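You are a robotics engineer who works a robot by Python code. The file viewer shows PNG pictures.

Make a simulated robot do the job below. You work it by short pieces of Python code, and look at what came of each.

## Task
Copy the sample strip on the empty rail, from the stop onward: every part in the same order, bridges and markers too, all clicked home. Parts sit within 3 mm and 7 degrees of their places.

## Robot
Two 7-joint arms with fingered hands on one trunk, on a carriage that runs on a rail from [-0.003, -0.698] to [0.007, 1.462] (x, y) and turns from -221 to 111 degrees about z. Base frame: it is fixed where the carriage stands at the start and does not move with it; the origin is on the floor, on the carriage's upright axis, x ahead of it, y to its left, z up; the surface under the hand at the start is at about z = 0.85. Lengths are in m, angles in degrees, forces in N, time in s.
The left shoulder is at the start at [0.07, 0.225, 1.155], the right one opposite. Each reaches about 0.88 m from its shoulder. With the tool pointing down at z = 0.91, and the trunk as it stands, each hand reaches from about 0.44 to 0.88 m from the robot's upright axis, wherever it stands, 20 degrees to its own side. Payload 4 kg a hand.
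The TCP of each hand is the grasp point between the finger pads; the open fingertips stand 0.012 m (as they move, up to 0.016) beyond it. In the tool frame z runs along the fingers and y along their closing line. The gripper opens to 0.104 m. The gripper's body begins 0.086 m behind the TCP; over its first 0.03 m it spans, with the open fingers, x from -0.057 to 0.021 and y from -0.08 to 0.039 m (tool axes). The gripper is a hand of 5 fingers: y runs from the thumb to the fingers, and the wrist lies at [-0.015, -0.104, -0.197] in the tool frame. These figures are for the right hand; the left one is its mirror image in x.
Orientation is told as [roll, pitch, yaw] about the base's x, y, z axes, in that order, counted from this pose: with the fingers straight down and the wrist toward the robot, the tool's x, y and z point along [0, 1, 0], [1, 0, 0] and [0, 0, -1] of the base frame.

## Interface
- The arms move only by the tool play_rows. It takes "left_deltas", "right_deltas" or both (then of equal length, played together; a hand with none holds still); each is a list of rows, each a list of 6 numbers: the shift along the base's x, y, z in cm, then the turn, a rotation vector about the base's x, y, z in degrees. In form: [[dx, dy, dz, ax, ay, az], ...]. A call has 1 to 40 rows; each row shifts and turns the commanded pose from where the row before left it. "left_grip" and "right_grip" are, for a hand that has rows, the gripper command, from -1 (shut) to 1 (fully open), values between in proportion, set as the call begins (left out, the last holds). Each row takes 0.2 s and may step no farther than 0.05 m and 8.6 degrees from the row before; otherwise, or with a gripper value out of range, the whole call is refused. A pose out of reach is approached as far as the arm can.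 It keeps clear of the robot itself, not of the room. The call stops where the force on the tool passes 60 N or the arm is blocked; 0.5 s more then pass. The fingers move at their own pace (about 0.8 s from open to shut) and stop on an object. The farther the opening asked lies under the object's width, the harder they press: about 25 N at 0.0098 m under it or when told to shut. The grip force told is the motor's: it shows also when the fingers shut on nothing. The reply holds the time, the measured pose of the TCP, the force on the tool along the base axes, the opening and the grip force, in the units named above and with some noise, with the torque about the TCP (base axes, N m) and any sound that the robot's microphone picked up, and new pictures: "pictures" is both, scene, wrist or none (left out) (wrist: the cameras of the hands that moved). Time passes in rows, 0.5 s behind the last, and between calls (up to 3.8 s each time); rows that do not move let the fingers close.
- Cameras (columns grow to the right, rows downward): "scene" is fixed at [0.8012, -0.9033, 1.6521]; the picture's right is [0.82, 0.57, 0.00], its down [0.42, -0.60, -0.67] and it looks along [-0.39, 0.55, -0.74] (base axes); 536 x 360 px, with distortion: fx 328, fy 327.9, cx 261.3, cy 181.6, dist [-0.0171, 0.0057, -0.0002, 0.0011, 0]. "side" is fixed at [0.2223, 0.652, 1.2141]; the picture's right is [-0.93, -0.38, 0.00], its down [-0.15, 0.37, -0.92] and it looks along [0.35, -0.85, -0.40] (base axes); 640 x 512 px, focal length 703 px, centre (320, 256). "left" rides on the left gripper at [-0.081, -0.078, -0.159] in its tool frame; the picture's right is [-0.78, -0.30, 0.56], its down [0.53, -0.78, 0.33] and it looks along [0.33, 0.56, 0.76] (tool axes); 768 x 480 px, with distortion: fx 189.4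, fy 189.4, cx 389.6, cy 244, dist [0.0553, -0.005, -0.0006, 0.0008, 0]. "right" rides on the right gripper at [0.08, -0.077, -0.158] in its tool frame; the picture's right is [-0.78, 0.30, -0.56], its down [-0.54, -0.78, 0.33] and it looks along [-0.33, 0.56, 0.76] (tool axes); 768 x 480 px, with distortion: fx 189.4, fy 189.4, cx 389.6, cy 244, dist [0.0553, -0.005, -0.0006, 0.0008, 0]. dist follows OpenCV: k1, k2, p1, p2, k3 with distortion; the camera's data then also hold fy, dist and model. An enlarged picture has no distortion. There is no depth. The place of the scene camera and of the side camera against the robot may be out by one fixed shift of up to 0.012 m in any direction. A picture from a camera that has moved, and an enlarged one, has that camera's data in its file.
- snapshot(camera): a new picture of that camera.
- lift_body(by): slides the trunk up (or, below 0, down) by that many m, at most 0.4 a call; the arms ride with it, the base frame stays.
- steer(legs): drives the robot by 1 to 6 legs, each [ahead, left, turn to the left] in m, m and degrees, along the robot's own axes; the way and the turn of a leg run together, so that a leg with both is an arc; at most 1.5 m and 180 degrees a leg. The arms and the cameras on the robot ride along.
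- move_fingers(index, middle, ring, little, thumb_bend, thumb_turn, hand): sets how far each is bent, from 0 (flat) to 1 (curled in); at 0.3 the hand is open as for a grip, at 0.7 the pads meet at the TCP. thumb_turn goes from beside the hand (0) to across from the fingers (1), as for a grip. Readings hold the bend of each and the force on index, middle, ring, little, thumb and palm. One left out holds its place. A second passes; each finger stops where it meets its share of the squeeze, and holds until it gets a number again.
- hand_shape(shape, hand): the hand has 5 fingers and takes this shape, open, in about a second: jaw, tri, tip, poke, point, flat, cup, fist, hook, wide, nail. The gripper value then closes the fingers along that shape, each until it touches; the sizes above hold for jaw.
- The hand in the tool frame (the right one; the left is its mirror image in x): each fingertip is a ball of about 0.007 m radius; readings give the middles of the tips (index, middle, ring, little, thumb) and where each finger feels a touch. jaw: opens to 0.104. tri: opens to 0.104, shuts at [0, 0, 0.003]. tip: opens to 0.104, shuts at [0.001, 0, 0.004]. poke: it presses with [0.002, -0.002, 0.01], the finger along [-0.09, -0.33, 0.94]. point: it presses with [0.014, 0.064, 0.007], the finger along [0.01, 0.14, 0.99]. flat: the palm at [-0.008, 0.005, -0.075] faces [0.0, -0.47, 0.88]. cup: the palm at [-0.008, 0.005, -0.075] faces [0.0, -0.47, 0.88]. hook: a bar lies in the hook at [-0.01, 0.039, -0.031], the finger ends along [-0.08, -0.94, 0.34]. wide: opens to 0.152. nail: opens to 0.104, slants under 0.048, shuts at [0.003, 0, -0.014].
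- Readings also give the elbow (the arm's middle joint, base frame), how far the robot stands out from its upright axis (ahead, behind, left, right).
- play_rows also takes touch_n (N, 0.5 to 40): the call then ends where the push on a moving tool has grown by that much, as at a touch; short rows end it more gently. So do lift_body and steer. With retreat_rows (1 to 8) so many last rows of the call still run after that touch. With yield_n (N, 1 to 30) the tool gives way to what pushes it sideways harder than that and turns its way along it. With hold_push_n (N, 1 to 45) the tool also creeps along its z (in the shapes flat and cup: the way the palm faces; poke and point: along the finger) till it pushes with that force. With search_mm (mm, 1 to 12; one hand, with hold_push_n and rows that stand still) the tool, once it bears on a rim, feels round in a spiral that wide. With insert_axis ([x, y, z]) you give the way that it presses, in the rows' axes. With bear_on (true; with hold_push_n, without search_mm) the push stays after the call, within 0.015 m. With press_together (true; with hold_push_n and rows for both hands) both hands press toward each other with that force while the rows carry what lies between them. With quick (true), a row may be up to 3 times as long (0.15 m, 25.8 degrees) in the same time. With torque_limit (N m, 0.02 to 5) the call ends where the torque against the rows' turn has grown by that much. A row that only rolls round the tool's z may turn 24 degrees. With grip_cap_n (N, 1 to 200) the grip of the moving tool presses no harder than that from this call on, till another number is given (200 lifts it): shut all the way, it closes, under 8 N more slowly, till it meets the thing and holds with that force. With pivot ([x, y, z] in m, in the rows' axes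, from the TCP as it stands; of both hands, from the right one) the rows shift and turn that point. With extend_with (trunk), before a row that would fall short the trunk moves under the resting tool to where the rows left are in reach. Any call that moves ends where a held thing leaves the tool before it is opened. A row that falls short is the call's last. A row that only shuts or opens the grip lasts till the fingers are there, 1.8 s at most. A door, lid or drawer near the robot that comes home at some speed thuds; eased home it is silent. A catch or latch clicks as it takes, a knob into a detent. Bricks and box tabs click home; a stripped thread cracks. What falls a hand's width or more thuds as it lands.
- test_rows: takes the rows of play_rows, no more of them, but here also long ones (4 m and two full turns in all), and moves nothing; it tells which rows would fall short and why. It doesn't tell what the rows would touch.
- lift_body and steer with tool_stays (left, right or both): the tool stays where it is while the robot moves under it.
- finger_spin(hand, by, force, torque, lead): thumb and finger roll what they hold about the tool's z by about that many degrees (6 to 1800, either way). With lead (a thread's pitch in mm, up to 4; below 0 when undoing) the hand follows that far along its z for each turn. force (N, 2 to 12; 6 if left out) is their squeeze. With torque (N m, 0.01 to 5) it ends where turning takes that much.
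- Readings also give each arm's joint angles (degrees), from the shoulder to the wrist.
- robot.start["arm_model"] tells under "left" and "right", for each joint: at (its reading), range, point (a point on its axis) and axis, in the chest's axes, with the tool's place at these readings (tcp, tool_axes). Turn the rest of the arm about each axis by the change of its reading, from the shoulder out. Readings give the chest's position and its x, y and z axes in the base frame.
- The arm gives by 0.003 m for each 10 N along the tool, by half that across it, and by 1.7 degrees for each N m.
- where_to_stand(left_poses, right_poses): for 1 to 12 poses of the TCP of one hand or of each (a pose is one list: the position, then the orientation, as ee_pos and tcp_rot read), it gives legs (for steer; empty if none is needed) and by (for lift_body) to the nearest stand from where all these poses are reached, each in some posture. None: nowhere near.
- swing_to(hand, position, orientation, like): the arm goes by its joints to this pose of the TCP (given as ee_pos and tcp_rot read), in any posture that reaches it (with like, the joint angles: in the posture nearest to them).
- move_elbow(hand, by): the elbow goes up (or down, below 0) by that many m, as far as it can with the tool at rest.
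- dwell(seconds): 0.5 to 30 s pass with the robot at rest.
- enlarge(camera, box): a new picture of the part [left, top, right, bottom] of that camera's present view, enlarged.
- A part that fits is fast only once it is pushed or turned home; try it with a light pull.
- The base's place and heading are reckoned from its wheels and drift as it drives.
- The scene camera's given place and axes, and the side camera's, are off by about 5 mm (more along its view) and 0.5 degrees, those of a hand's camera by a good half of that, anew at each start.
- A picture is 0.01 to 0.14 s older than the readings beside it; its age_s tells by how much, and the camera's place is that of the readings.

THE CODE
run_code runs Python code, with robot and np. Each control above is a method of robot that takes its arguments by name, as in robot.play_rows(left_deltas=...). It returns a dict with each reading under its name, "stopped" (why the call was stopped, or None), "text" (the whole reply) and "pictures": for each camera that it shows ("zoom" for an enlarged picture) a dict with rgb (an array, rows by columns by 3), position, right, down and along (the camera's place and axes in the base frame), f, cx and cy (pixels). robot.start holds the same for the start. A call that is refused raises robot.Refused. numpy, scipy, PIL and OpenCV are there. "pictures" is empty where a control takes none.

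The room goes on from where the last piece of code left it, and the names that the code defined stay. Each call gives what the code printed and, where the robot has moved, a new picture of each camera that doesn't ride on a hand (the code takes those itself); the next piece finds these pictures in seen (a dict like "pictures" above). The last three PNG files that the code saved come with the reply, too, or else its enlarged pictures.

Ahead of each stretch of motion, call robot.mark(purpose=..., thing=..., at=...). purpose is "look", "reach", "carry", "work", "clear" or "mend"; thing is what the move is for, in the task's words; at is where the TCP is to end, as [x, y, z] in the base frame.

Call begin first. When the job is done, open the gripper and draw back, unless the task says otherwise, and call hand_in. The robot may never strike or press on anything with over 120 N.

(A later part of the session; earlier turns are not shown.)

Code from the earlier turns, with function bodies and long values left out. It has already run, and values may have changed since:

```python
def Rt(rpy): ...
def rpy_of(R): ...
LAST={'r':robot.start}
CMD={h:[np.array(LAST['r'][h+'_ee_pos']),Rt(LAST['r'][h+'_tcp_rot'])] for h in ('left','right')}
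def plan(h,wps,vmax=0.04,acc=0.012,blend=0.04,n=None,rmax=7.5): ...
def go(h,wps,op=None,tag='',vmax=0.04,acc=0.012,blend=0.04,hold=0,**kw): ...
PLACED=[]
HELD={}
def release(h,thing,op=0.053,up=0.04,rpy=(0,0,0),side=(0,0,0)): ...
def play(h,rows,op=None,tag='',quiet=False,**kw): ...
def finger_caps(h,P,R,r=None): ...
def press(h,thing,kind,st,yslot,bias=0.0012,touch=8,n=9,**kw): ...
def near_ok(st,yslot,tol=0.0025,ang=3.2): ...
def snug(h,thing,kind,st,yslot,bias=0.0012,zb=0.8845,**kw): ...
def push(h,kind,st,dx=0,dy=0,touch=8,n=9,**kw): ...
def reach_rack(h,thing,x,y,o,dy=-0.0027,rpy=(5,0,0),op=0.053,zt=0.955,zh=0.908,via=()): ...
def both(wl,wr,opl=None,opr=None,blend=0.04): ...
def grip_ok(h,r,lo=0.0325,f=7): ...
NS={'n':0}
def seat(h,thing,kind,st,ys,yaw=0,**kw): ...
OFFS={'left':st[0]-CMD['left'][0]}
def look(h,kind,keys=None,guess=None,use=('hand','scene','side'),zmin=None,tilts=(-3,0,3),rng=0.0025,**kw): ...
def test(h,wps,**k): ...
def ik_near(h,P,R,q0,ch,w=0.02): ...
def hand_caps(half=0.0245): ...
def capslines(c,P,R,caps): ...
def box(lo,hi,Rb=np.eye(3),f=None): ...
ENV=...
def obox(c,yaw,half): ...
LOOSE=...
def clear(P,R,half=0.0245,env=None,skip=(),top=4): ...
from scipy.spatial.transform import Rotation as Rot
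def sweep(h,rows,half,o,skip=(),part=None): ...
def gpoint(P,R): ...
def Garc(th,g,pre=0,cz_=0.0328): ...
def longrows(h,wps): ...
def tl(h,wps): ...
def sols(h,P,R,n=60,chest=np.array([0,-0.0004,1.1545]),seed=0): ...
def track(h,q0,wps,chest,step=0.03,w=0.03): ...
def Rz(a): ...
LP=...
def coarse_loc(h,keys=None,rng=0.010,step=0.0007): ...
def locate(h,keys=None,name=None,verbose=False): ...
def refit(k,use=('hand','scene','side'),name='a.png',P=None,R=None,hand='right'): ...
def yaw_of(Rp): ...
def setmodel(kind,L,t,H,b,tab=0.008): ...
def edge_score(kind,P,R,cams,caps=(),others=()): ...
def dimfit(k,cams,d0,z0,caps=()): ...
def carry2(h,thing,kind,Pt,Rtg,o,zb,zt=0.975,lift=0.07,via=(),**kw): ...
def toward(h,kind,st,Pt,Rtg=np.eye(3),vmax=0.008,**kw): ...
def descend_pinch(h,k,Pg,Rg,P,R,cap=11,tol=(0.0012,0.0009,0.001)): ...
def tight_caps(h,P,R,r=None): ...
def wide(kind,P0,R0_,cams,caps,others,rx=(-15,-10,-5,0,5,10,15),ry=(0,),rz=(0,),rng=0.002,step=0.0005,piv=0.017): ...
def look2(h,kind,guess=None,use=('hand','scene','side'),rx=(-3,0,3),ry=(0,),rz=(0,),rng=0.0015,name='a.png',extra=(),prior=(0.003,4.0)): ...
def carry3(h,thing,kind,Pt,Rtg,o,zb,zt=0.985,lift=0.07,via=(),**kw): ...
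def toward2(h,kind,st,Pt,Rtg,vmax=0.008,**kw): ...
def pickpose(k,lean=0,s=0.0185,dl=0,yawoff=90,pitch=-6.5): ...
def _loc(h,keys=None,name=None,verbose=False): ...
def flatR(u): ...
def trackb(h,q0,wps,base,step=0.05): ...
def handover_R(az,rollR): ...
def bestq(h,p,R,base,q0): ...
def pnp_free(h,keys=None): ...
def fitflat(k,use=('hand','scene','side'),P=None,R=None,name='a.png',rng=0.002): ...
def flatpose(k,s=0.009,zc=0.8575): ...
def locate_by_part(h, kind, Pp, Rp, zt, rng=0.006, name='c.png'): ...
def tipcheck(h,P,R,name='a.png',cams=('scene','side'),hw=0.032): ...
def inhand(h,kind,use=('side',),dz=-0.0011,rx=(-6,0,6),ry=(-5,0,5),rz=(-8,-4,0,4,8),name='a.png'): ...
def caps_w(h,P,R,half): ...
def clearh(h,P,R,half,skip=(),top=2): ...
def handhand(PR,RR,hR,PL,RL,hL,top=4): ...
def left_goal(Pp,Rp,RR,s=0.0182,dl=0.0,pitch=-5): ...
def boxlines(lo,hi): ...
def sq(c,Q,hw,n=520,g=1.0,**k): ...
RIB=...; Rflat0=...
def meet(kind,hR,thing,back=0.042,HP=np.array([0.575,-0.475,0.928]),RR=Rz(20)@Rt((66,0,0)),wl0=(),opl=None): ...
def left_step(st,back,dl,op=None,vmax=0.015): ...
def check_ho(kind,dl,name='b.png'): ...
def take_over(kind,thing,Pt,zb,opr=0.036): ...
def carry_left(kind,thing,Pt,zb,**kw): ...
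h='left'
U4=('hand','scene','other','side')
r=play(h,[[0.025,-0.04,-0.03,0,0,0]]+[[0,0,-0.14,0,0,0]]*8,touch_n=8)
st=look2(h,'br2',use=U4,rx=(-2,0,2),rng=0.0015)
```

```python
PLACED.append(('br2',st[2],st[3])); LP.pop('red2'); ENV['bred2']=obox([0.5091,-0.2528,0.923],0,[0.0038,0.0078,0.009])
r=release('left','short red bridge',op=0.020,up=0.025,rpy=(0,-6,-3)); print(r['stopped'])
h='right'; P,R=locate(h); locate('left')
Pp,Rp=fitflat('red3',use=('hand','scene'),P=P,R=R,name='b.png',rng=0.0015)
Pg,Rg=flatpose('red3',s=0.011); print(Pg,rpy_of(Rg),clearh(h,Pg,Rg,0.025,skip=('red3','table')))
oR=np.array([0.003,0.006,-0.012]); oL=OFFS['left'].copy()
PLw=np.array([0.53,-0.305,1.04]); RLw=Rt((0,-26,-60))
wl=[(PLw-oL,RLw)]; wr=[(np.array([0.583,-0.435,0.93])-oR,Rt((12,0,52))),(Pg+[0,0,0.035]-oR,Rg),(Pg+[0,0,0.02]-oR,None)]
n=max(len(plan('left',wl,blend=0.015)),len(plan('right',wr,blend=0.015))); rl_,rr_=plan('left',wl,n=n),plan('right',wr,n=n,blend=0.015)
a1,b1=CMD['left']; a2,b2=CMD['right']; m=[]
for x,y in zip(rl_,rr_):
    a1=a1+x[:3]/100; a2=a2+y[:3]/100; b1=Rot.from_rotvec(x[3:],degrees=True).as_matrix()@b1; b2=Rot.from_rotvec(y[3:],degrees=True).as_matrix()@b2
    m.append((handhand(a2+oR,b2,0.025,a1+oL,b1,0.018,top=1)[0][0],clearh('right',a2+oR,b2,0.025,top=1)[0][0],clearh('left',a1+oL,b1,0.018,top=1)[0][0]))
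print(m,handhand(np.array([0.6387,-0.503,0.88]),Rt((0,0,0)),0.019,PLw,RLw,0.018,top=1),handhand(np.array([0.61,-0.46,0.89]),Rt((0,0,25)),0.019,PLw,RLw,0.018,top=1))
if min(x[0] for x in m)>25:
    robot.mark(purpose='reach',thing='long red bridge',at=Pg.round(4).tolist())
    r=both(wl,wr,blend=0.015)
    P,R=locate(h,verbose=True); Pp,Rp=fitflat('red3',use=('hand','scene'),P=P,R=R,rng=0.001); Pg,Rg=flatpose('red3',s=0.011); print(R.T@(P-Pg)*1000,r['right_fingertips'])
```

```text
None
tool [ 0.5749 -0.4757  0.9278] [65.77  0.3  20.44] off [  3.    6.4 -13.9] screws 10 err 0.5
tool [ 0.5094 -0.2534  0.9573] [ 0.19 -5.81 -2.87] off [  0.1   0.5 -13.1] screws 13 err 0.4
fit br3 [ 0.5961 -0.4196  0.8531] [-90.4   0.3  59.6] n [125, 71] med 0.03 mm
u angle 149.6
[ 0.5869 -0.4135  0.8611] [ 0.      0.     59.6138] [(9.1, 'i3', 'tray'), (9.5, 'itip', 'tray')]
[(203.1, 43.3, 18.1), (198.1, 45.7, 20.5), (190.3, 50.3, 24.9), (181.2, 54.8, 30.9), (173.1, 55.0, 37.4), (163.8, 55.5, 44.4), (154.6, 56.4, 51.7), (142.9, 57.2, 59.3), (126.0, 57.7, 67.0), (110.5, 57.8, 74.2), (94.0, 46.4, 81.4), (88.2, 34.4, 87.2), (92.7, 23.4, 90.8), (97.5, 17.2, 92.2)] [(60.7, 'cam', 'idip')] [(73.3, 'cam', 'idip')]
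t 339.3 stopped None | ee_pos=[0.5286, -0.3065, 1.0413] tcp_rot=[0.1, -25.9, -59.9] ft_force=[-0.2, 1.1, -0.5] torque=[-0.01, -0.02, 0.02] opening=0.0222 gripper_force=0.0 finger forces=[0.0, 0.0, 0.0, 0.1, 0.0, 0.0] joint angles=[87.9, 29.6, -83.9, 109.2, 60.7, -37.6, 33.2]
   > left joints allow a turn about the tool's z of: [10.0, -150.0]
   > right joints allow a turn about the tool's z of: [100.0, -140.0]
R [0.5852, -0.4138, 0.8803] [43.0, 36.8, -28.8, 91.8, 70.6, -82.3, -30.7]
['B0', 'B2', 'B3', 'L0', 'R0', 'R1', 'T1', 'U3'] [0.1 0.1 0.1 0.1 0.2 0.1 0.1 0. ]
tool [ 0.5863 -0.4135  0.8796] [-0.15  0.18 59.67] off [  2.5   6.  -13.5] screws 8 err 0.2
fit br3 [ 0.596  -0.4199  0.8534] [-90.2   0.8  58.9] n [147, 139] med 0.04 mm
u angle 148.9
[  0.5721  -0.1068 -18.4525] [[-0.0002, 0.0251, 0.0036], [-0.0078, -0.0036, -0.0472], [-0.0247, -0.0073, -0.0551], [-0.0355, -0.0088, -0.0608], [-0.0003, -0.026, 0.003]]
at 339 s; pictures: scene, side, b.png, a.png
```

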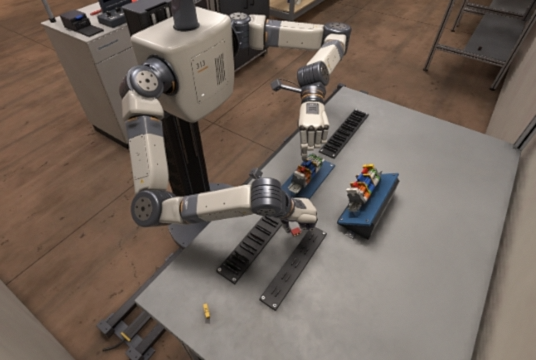

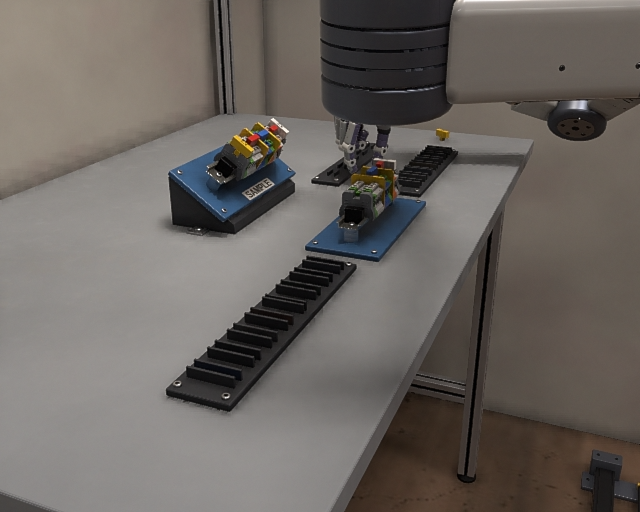

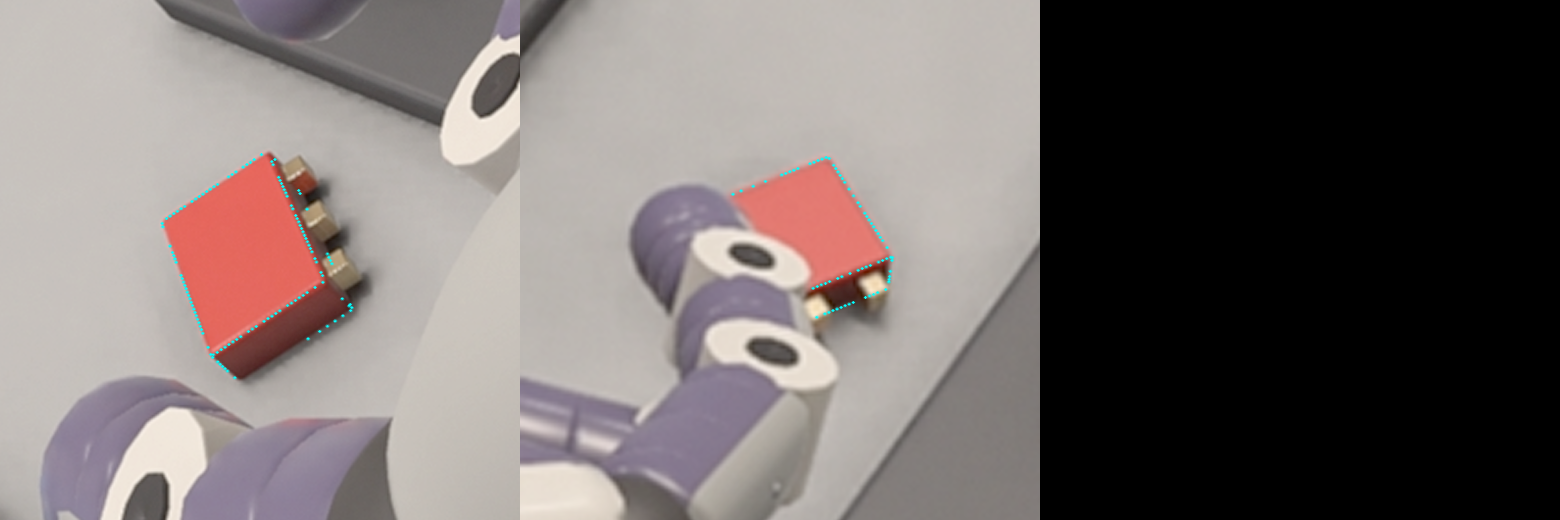

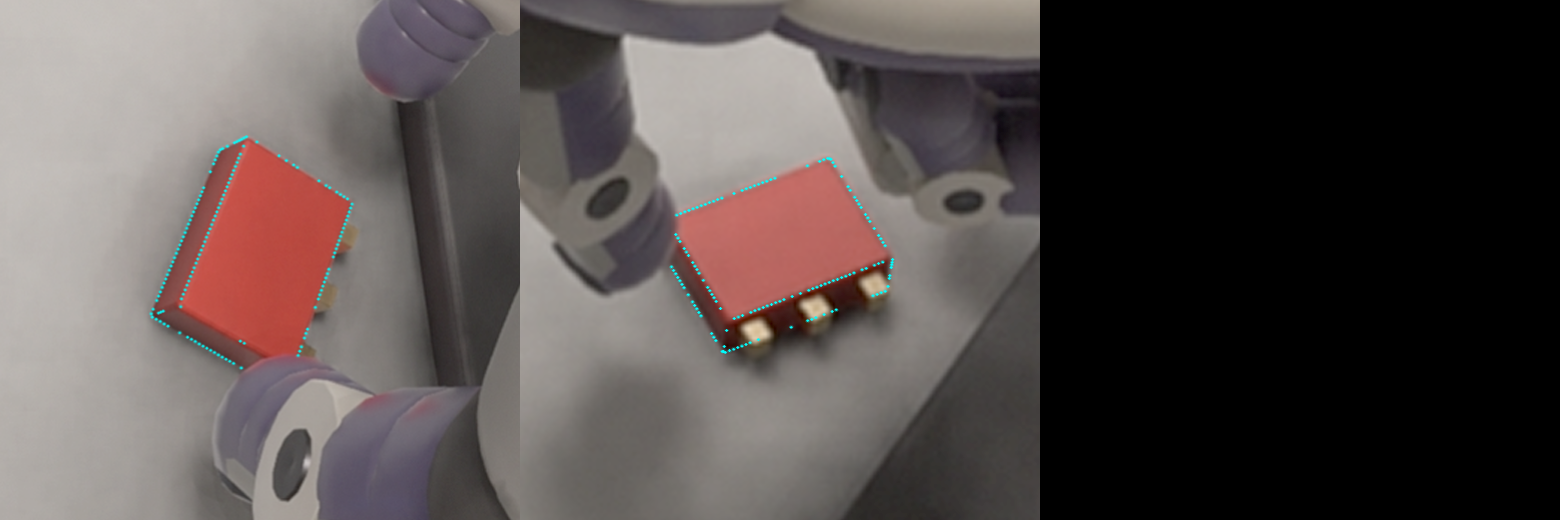

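```python
LOOSE.pop('red3',None)
d=Pg-P
r=play(h,[[d[0]*60,d[1]*60,-0.45,0,0,-0.3],[d[0]*40,d[1]*40,-0.7,0,0,-0.2],[0,0,-0.4,0,0,0]],quiet=True)
r=play(h,[[0,0,-0.12,0,0,0]]*8,touch_n=3,quiet=True); print(r['stopped'],r.get('right_touch'))
P,R=locate(h); e=R.T@(P-Pg); print(e*1000)
st=None
if r['stopped'] and NS['n'] and abs(e[1])<0.002 and abs(e[0])<0.002 and abs(e[2])<0.0012:
    r=play(h,np.zeros((2,6)),op=0,grip_cap_n=5,hold_push_n=3); print(r['right_fingertips'],r.get('right_touch'))
    if r['right_opening']>0.019:
        P,R=locate(h); HELD[h]=(R.T@(LP['red3'][1]-P),R.T@LP['red3'][2]); HELD[h][0][1]=0.0; print(HELD[h][0]*1000)
        a,b=HELD[h]; Rg=Rflat0@b.T
        Pt=RIB+[0,-0.0112,0.0042]-Rg@a; o=np.array([0.003,0.007,-0.0133])
        robot.mark(purpose='carry',thing='long red bridge',at=Pt.round(4).tolist())
        r=go(h,[(CMD[h][0]+[0,0,0.026],None),(Pt+[0,0,0.012]-o,Rg),(Pt+[0,0,0.004]-o,None)],vmax=0.035,acc=0.014,blend=0.012)
        print(r['right_fingertips'],r.get('right_touch'))
        if not r['stopped']: st=look2(h,'br3',use=('hand','other'),rx=(-5,0,5),ry=(-3,0,3),rz=(-4,0,4),rng=0.002)
```

```text
stopped in row 5 (right hand): the force on the tool changed by as much as was asked; the commanded pose now lies on the row's line, as far along as the tool got [[0.0024, 0.0275, 0.012], None, None, None, None]
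tool [ 0.5871 -0.4136  0.8611] [-0.15  0.11 59.15] off [  2.7   6.1 -13.7] screws 8 err 0.3
[-0.1315  0.1837 -0.0489]
t 343.6 stopped None | ee_pos=[0.5866, -0.4155, 0.8621] tcp_rot=[-0.1, 0.1, 59.2] ft_force=[-0.1, 0.7, 2.7] torque=[0.04, -0.03, -0.01] opening=0.0219 gripper_force=4.9 finger forces=[6.9, 0.0, 0.1, 0.1, 5.0, 0.0] joint angles=[41.2, 36.6, -29.0, 90.9, 69.6, -80.1, -31.7]
   > right joints allow a turn about the tool's z of: [100.0, -140.0]
   cmd [ 0.5849 -0.4196  0.8748] [-0.1  0.1 59.2]
[[0.0004, 0.0178, 0.0037], [-0.0085, -0.0029, -0.0549], [-0.0238, -0.0069, -0.062], [-0.0363, -0.0084, -0.0681], [-0.0007, -0.0176, 0.0026]] [[0.0011, 0.0146, 0.0073], None, None, None, [-0.0001, -0.0134, 0.0036]]
tool [ 0.5875 -0.4134  0.8611] [-0.2   0.01 59.12] off [  2.6   6.2 -13.7] screws 8 err 0.2
[-10.6669   0.       7.8287]
t 346.5 stopped None | ee_pos=[0.6357, -0.5062, 0.8784] tcp_rot=[-0.3, -0.8, 0.4] ft_force=[0.0, 0.6, 0.1] torque=[-0.03, 0.02, -0.03] opening=0.0218 gripper_force=5.1 finger forces=[4.5, 0.0, 0.0, 0.0, 4.1, 0.0] joint angles=[39.3, 37.7, -25.3, 95.2, 34.8, -80.5, 22.9]
   > right joints allow a turn about the tool's z of: [70.0, -120.0]
   cmd [ 0.6355 -0.5107  0.8926] [ 0.  -0.8  0.3]
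[[0.0004, 0.0178, 0.0037], [-0.0085, -0.003, -0.0576], [-0.0257, -0.006, -0.0643], [-0.0364, -0.0074, -0.0689], [-0.0007, -0.0176, 0.0026]] [[0.0011, 0.0112, 0.0046], None, None, None, [0.0, -0.013, 0.0053]]
tool [ 0.5312 -0.3047  1.0389] [  0.03 -25.86 -59.85] off [  1.3   0.8 -14.2] screws 12 err 0.3
tool [ 0.638  -0.5039  0.8779] [-0.28 -0.81  0.32] off [  2.5   6.9 -14.7] screws 7 err 0.5
fit br3 [ 0.6378 -0.5141  0.8695] [-91.   -2.2   0.2] n [78, 81] med 0.03 mm
in hand [-10.2  -0.4   8.5]
at 347 s; pictures: scene, side, a.png
```

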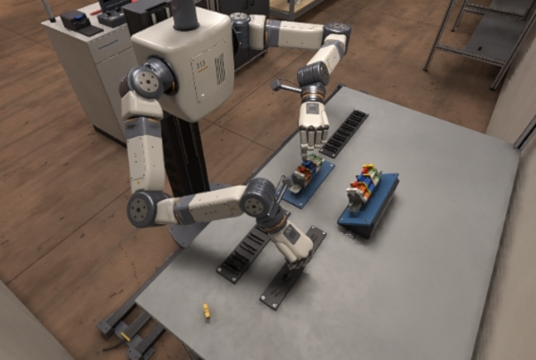

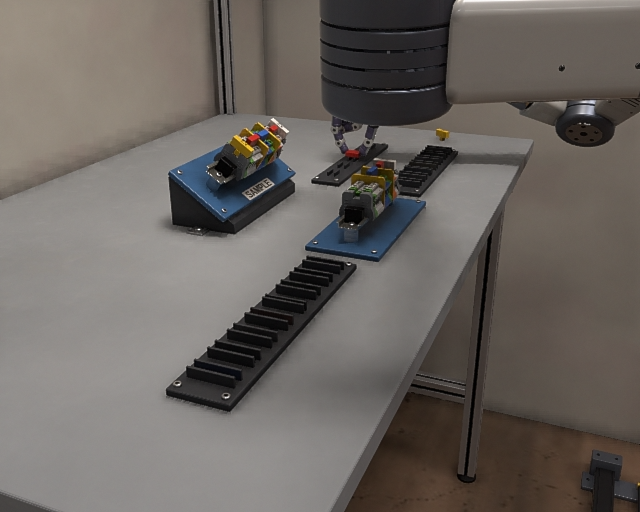

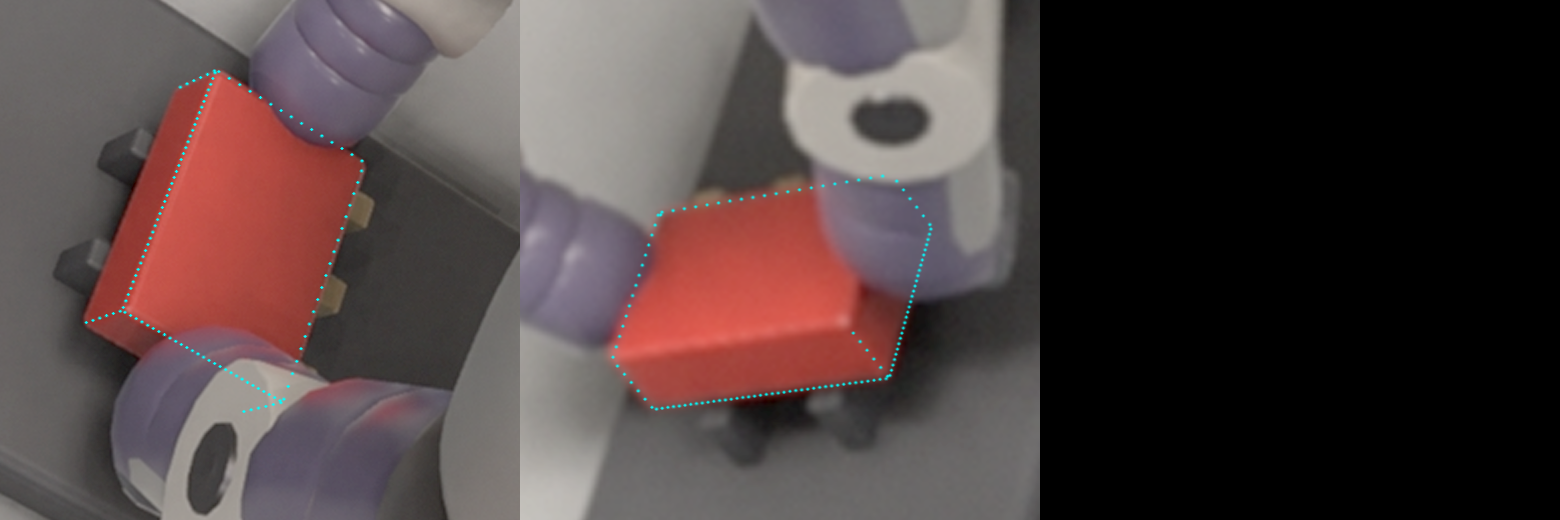

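```python
r=play(h,[[0.04,0,-0.1,0,0,0]]+[[0,0,-0.12,0,0,0]]*5,touch_n=2.5,quiet=True); print(r['stopped'],r.get('right_touch'))
if r['stopped'] and 'force' in r['stopped']:
    P,R=locate(h); a,b=HELD[h]; Pp=P+R@a; Pp[2]=0.8677
    Gt=np.array([Pp[0],Pp[1]+0.0095,0.8682]); Pg=Gt-R@np.array([0.0004,-0.0003,0.0035]); d=Pg-P; print(d*1000)
    robot.mark(purpose='reach',thing='long red bridge',at=Pg.round(4).tolist())
    r=play(h,[np.zeros(6),np.zeros(6),np.r_[d*60,0,0,0],np.r_[d*40,0,0,0]],op=0.032,quiet=True)
    st=look2(h,'br3',guess=(Pp,flatR([0,1,0])),use=('hand','other','side'),rx=(0,),ry=(-4,0,4),rz=(0,),rng=0.002,name='b.png')
    P,R,Pp,Rp=st; t=np.array(r['right_fingertips']); tp_=((t[[0,4]]@R.T+P-Pp)@Rp*1000).round(1); print('tips in part',tp_.tolist())
    if np.abs(tp_[:,1]).max()<2 and abs(tp_[:,0].sum())<4 and 7<tp_[:,2].mean()<13:
        r=play(h,np.zeros((1,6)),op=0,grip_cap_n=9); print(r['right_fingertips'],r.get('right_touch'))
        st=look2(h,'br3',guess=(Pp,Rp),use=('hand','other','side'),rx=(-3,0,3),ry=(-4,0,4),rz=(-4,0,4),rng=0.0015)
        P,R,Pp,Rp=st; t=np.array(r['right_fingertips']); print('tips in part',((t[[0,4]]@R.T+P-Pp)@Rp*1000).round(1).tolist())
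```

```text
stopped in row 5 (right hand): the force on the tool changed by as much as was asked; the commanded pose now lies on the row's line, as far along as the tool got [[-0.0006, 0.0124, 0.0046], None, None, None, [-0.0006, -0.0111, 0.0037]]
tool [ 0.6385 -0.504   0.8761] [-0.33 -0.84  0.35] off [  2.5   6.8 -15.3] screws 8 err 0.6
[ 0.0596 -1.1587 -4.3873]
tool [ 0.5312 -0.3047  1.0389] [  0.02 -25.85 -59.85] off [  1.2   0.8 -14.2] screws 12 err 0.2
tool [ 0.6392 -0.5049  0.8719] [-0.33 -0.82  0.35] off [  3.2   7.  -15.1] screws 6 err 0.6
fit br3 [ 0.6385 -0.5143  0.8684] [-91.6   0.1   0.4] n [128, 90, 106] med 0.04 mm
in hand [-9.4 -0.8  3.5]
tips in part [[23.8, 0.3, 9.0], [-24.0, -0.5, 9.7]]
t 351.3 stopped None | ee_pos=[0.6379, -0.5078, 0.8724] tcp_rot=[-0.3, -0.7, 0.4] ft_force=[-0.6, -0.3, -0.5] torque=[-0.02, -0.02, -0.01] opening=0.0197 gripper_force=9.4 finger forces=[8.6, 0.1, 0.0, 0.1, 8.5, 0.1] joint angles=[38.8, 37.6, -25.3, 94.5, 34.6, -79.6, 22.6]
   > right joints allow a turn about the tool's z of: [70.0, -120.0]
   cmd [ 0.636  -0.5119  0.887 ] [ 0.  -0.8  0.3]
[[0.0009, 0.0148, 0.0035], [-0.0097, -0.0042, -0.0513], [-0.0253, -0.0074, -0.0599], [-0.036, -0.0071, -0.0663], [-0.0007, -0.0185, 0.0028]] [[0.0007, 0.0103, 0.004], None, None, None, [0.0007, -0.0136, 0.0029]]
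tool [ 0.5311 -0.3046  1.039 ] [  0.01 -25.86 -59.85] off [  1.2   0.9 -14.1] screws 12 err 0.3
tool [ 0.6391 -0.5049  0.8716] [-0.35 -0.89  0.32] off [  3.1   7.  -15.5] screws 5 err 0.2
fit br3 [ 0.6376 -0.5142  0.8684] [-91.7   0.1   0.8] n [74, 74, 95] med 0.04 mm
in hand [-9.2 -1.6  3.1]
tips in part [[16.5, -0.2, 10.0], [-16.8, -0.3, 8.6]]
at 351 s; pictures: scene, side, b.png, a.png
```

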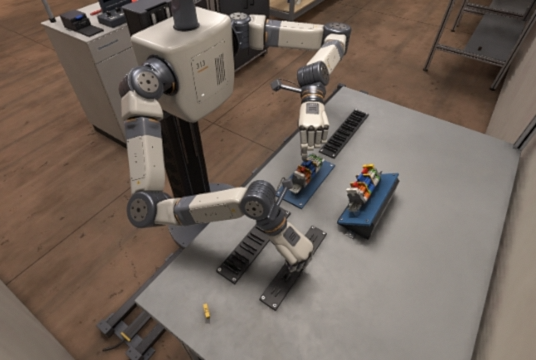

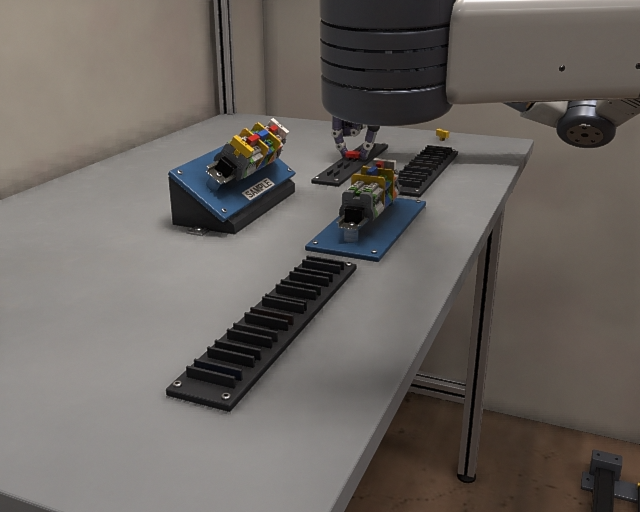

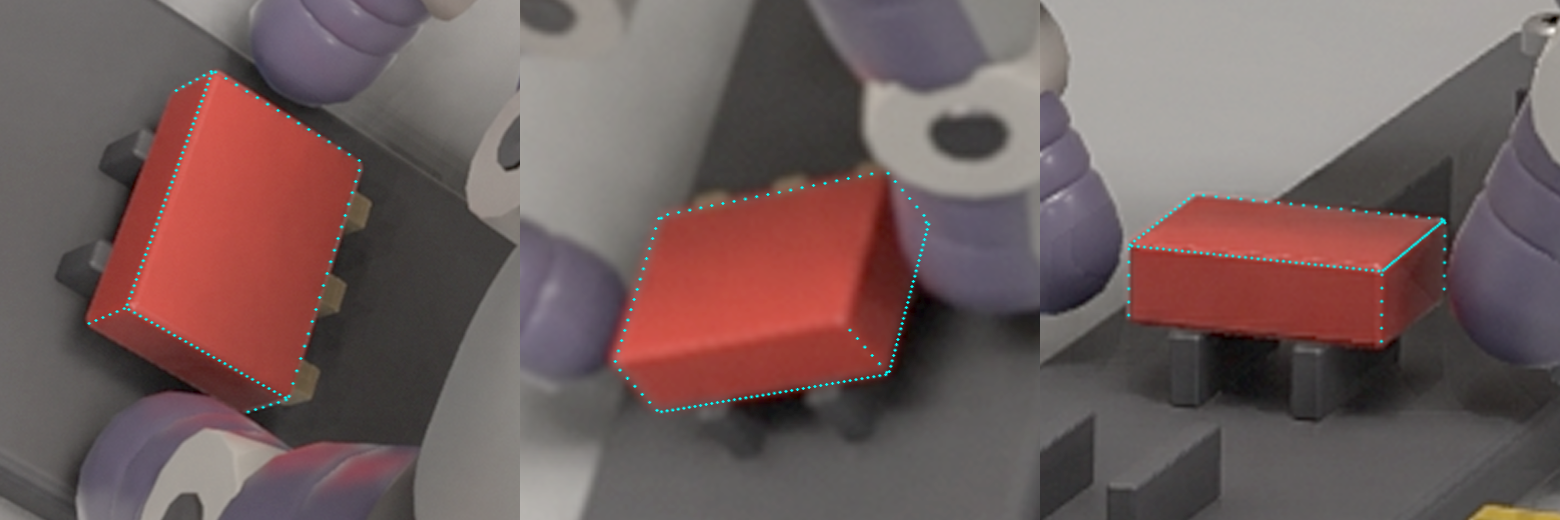

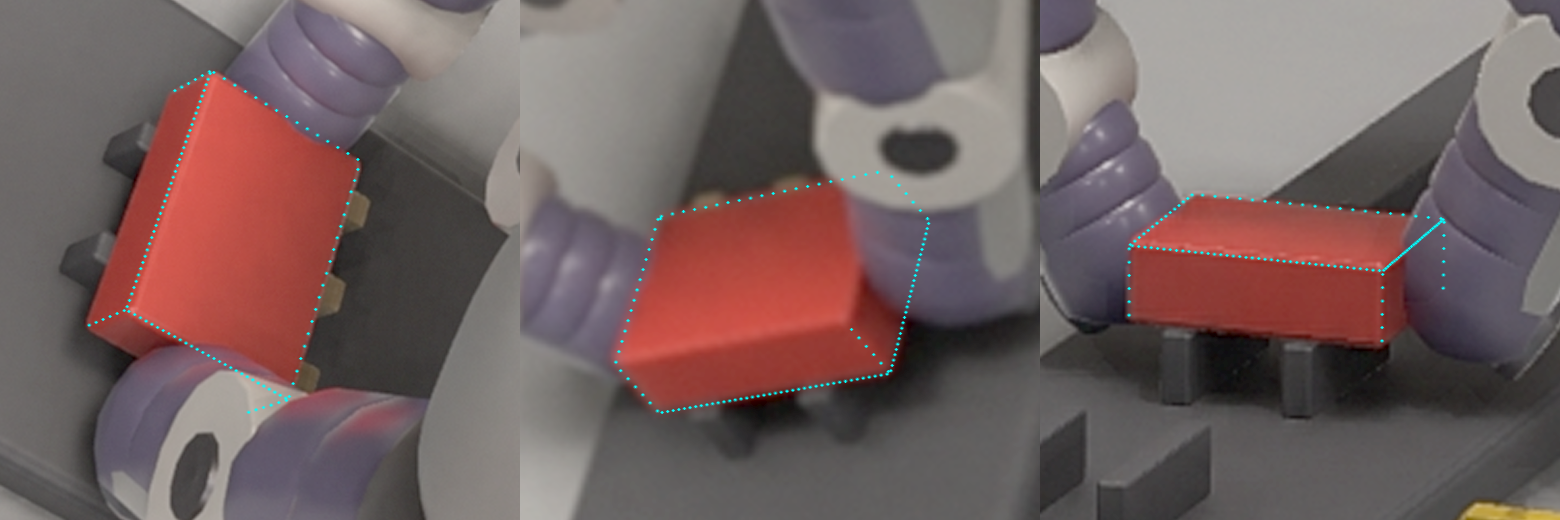

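```python
left_goal.__defaults__=(0.0186,0.0,-5)
st=meet('br3',0.0172,'long red bridge',back=0.036)
if st is not None:
    st=look2('right','br3',use=('hand','other','scene'),rx=(-2,0,2),rng=0.001)
    robot.mark(purpose='reach',thing='long red bridge',at=left_goal(st[2],st[3],st[1])[0].round(4).tolist())
    r=left_step(st,0.012,0.0)
    st=check_ho('br3',0.0)
```

```text
left goal [ 0.5703 -0.4675  0.9384] [  0.  -30.3 -68.9] [(6.0, 'ttip', 'ttip'), (6.6, 'ttip', 'itip')] [(10.7, 't3', 'itip'), (10.8, 'ttip', 'ttip')]
13 [(64.3, 7.3, 90.6), (67.2, 17.9, 89.7), (73.8, 34.4, 89.7), (85.5, 39.2, 92.4), (98.0, 43.0, 96.5), (109.9, 46.2, 100.7), (119.0, 50.7, 107.3), (102.4, 56.1, 114.3), (86.2, 55.2, 115.3), (66.2, 50.8, 105.3), (49.2, 45.7, 94.7), (40.0, 42.1, 88.1), (36.7, 40.8, 85.7)] (36.7, 'ttip', 'ttip')
t 354.4 stopped None | ee_pos=[0.562, -0.4517, 0.972] tcp_rot=[-0.2, -30.5, -68.7] ft_force=[-0.5, -0.3, -0.7] torque=[0.0, 0.0, 0.03] opening=0.0222 gripper_force=0.2 finger forces=[0.1, 0.0, 0.0, 0.1, 0.1, 0.1] joint angles=[82.0, 6.4, -90.3, 81.3, 66.4, -21.2, 17.5]
   > left joints allow a turn about the tool's z of: [0.0, -90.0]
   > right joints allow a turn about the tool's z of: [130.0, -60.0]
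R [0.5725, -0.4773, 0.9286] [31.5, 32.0, 2.8, 72.6, 95.8, -89.0, 4.1]
[[-0.0006, 0.016, 0.0038], [-0.0084, -0.0026, -0.0587], [-0.0253, -0.0051, -0.0662], [-0.0372, -0.0063, -0.0708], [0.0015, -0.0193, 0.003]] [[0.0002, 0.0118, 0.004], None, None, None, [0.0011, -0.0134, 0.0029]]
tool [ 0.5632 -0.4507  0.97  ] [ -0.13 -30.36 -68.82] off [  0.6   0.7 -13.6] screws 8 err 0.4
tool [ 0.5738 -0.4748  0.927 ] [65.72  0.43 20.05] off [  1.9   7.1 -16.5] screws 10 err 0.6
fit br3 [ 0.5724 -0.4758  0.9175] [-22.7   1.4  20.4] n [90, 52] med 0.02 mm
in hand [-8.9 -1.6  3.5]
tool [ 0.5632 -0.4508  0.9701] [ -0.15 -30.32 -68.81] off [  0.6   0.7 -13.5] screws 8 err 0.3
tool [ 0.5738 -0.4748  0.927 ] [65.72  0.42 20.04] off [  1.9   7.1 -16.5] screws 10 err 0.6
fit br3 [ 0.5726 -0.4758  0.9175] [-23.    1.6  20.5] n [90, 57, 102] med 0.05 mm
in hand [-8.9 -1.4  3.5]
tool [ 0.5632 -0.4507  0.97  ] [ -0.14 -30.35 -68.82] off [  0.6   0.7 -13.6] screws 8 err 0.5
None [0.0, 0.5, 0.1] [0.1, 0.3, 0.2] 0.0222
tool [ 0.569  -0.4624  0.9483] [ -1.52 -27.83 -68.7 ] off [  1.3   0.4 -13.8] screws 6 err 0.3
tool [ 0.5738 -0.475   0.9269] [65.65  0.43 20.03] off [  1.9   6.9 -16.6] screws 10 err 0.5
fit br3 [ 0.5729 -0.4764  0.9172] [-22.9   1.3  22.5] n [71, 58, 62] med 0.05 mm
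in hand [-9.2 -1.2  3.1]
tool [ 0.569  -0.4624  0.9483] [ -1.51 -27.84 -68.71] off [  1.3   0.4 -13.8] screws 6 err 0.3
left err (tool axes) [  1.   -0.1 -12.1] rot [ 0.1 -0.9  1.6] tips in part [[0.7, -15.6, 31.3], [1.5, 18.6, 29.3]]
at 356 s; pictures: scene, side, a.png, b.png
```

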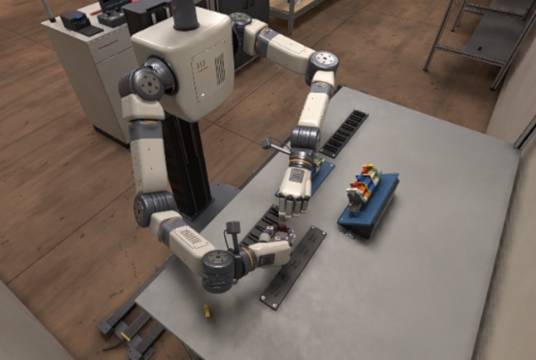

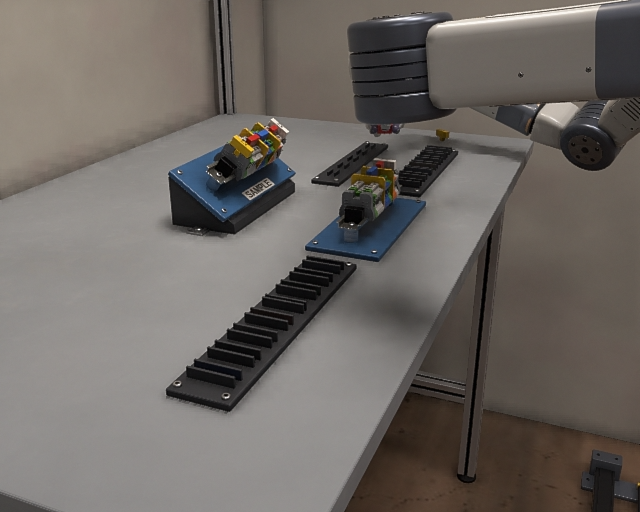

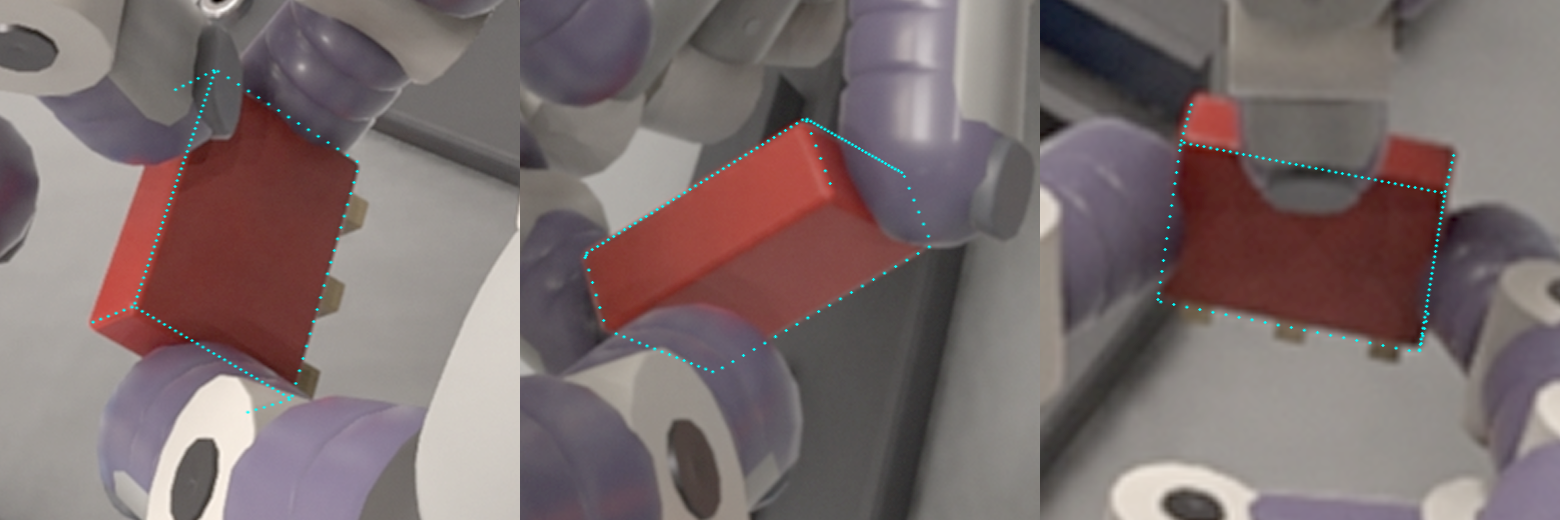

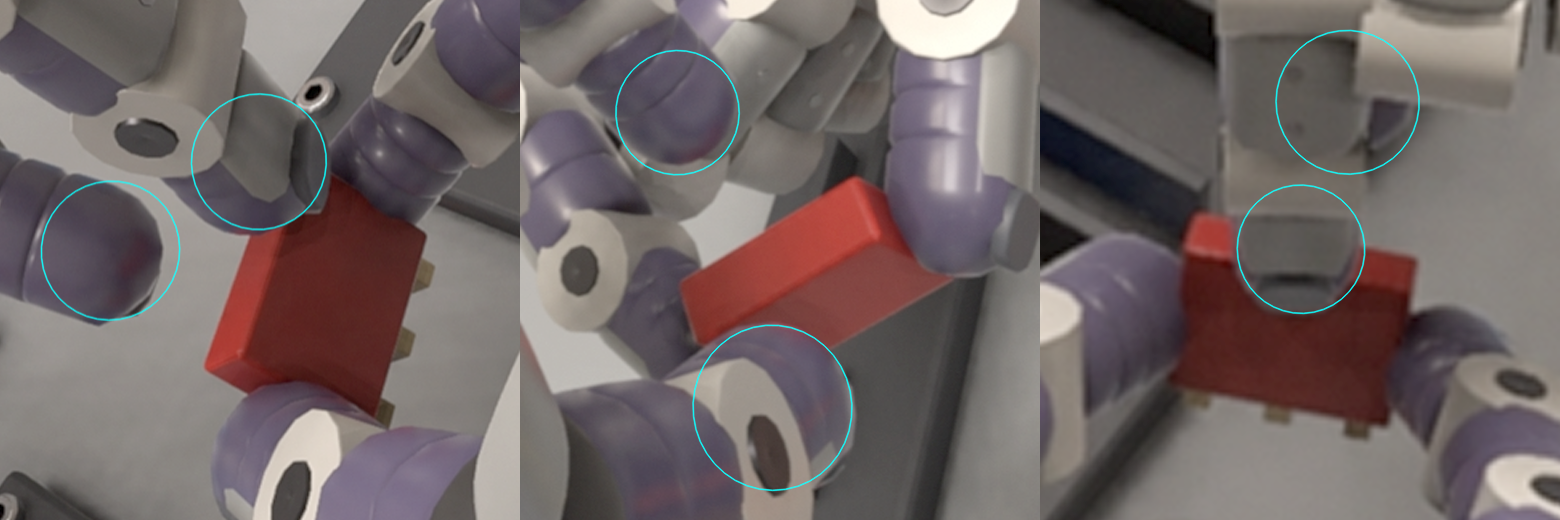

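```python
left_goal.__defaults__=(0.0181,0.0,-5)
r=left_step(st,0.0,0.0,vmax=0.008)
st=check_ho('br3',0.0,name='c.png')
P,R,Pp,Rp=st; PLm,RLm=locate('left'); tp_=(np.array(LAST['r']['left_fingertips'])[[0,4]]@RLm.T+PLm-Pp)@Rp*1000
if abs(tp_[:,1].sum())<3 and 16.3<tp_[:,2].mean()<18.9 and abs(tp_[:,0].mean())<2:
    r=play('left',np.zeros((1,6)),op=0,grip_cap_n=9); print(r['left_fingertips'],r.get('left_touch')); print(r['right_finger forces'],r['right_ft_force'])
    st=check_ho('br3',0.0)
```

```text
tool [ 0.569  -0.4624  0.9482] [ -1.49 -27.87 -68.73] off [  1.3   0.4 -13.8] screws 6 err 0.3
None [-0.5, 0.1, -1.0] [-0.1, 0.0, -0.4] 0.0222
tool [ 0.5712 -0.468   0.9381] [ -1.47 -27.91 -66.95] off [  2.3   0.7 -12.9] screws 7 err 0.2
tool [ 0.5741 -0.475   0.9273] [65.55  0.53 20.1 ] off [  2.2   6.9 -16.2] screws 7 err 0.3
fit br3 [ 0.5729 -0.4762  0.9172] [-23.2   1.4  22.3] n [47, 57, 84] med 0.06 mm
in hand [-9.5 -1.4  3.6]
tool [ 0.5712 -0.468   0.9381] [ -1.48 -27.9  -66.95] off [  2.3   0.7 -12.9] screws 7 err 0.2
left err (tool axes) [ 1.   0.8 -0.7] rot [ 0.3  0.1 -0. ] tips in part [[1.2, -17.6, 19.6], [1.0, 16.7, 17.7]]
tool [ 0.5712 -0.468   0.9381] [ -1.48 -27.9  -66.95] off [  2.3   0.7 -12.9] screws 7 err 0.2
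t 358.1 stopped None | ee_pos=[0.5681, -0.4695, 0.9402] tcp_rot=[-1.6, -27.9, -66.9] ft_force=[0.2, -0.4, 0.6] torque=[0.02, -0.03, -0.03] opening=0.0056 gripper_force=9.3 finger forces=[7.4, 0.0, 0.0, 0.0, 6.8, 0.0] joint angles=[80.5, 1.8, -92.2, 74.6, 68.4, -20.7, 15.9]
   > left joints allow a turn about the tool's z of: [0.0, 0.0]
   cmd [ 0.5689 -0.4688  0.9511] [ -1.6 -28.  -66.9]
[[-0.0004, 0.0067, 0.0043], [0.0085, -0.0046, -0.0497], [0.0252, -0.0061, -0.0586], [0.0361, -0.0074, -0.0646], [-0.0004, -0.0109, 0.0012]] [[-0.0015, 0.0029, 0.0046], None, None, None, [0.0002, -0.0052, 0.0034]]
[8.2, 0.0, 0.0, 0.0, 8.2, 0.1] [-0.4, 0.6, -0.5]
tool [ 0.571  -0.4682  0.9383] [ -1.47 -27.91 -66.97] off [  2.2   0.6 -12.8] screws 7 err 0.2
tool [ 0.5738 -0.4749  0.9269] [65.67  0.42 20.04] off [  1.9   7.1 -16.5] screws 10 err 0.5
fit br3 [ 0.573  -0.4762  0.9173] [-24.4   1.1  22.6] n [53, 38, 67] med 0.06 mm
in hand [-9.3 -1.2  3.1]
tool [ 0.571  -0.4682  0.9383] [ -1.47 -27.9  -66.97] off [  2.2   0.6 -12.8] screws 7 err 0.2
left err (tool axes) [ 0.8  1.3 -0.7] rot [ 1.5 -0.3  0.1] tips in part [[0.4, -8.2, 18.6], [0.5, 9.6, 20.6]]
at 358 s; pictures: scene, side, c.png, a.png, b.png
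```

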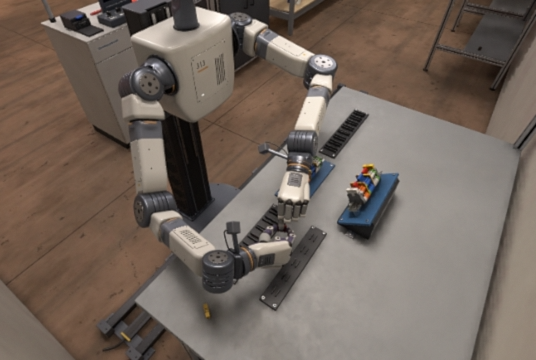

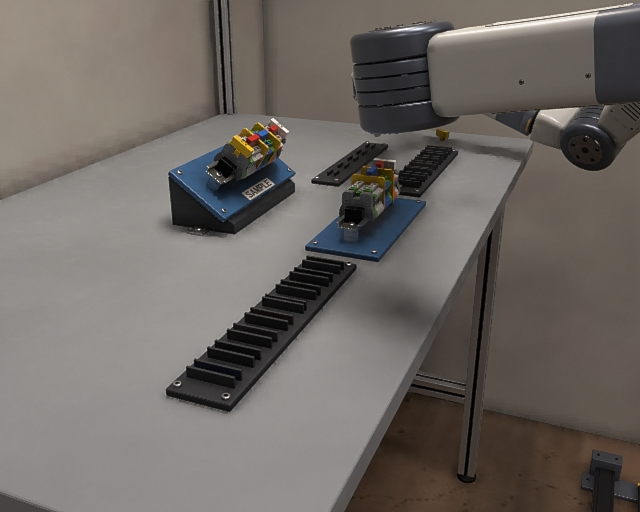

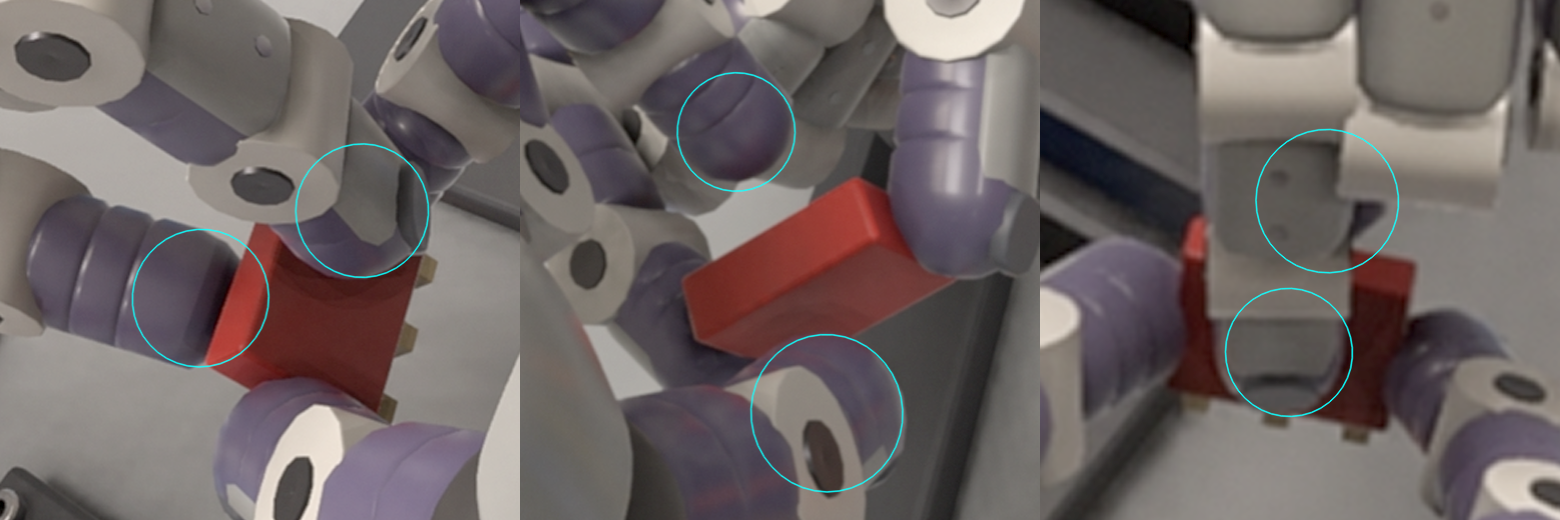

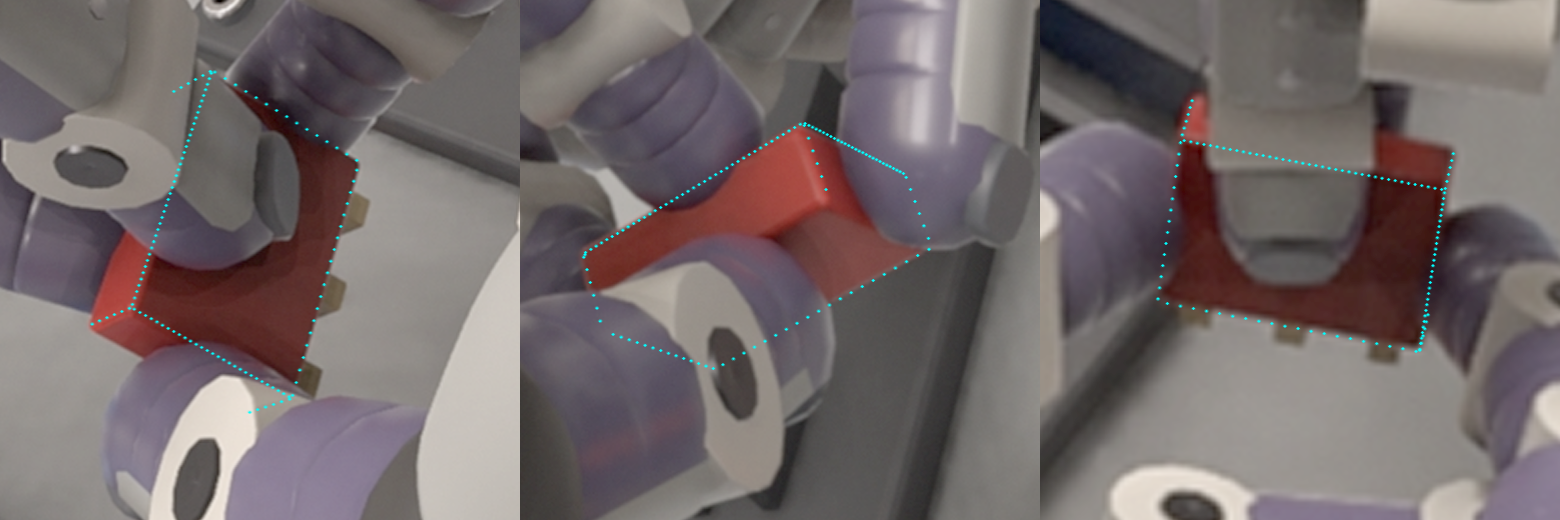

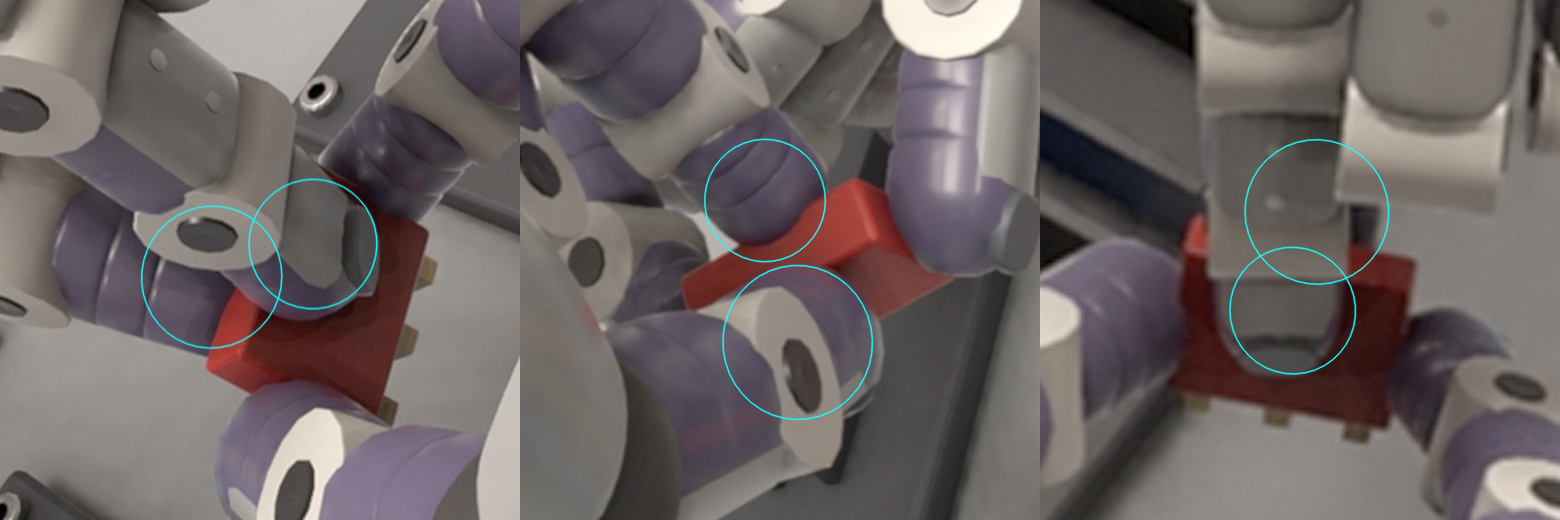

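```python
TR3=np.array([0.5091,-0.1893,0.9113])
st=take_over('br3','long red bridge',TR3,0.933,opr=0.042)
a,b=HELD['left']; print(rpy_of(Rz(90)@b.T),LAST['r']['left_fingertips'],(a+b@[0,0,0.0205])*1000)
```

```text
tool [ 0.571  -0.4682  0.9383] [ -1.46 -27.91 -66.98] off [  2.2   0.6 -12.8] screws 7 err 0.3
[7.8, 0.1, 0.0, 0.1, 7.7, 0.0] [[-0.0013, 0.0028, 0.004], None, None, None, [-0.0003, -0.0047, 0.0032]] 0.0404
tool [ 0.5739 -0.475   0.9269] [65.65  0.44 20.03] off [  2.    6.9 -16.6] screws 10 err 0.5
tool [ 0.571  -0.4681  0.9383] [ -1.45 -27.92 -66.98] off [  2.1   0.7 -12.7] screws 6 err 0.3
fit br3 [ 0.5729 -0.4753  0.9171] [-23.2  -0.2  21. ] n [66, 72, 75] med 0.06 mm
in hand [-0.5 -3.4 22.2]
[-0.7995 -4.7153  1.8494] [[-0.0004, 0.0067, 0.0043], [0.008, -0.0024, -0.0591], [0.0245, -0.0055, -0.0651], [0.0381, -0.006, -0.0702], [-0.0004, -0.0109, 0.0012]] [-0.7698 -1.7561  1.7917]
at 360 s; pictures: scene, side, a.png
```

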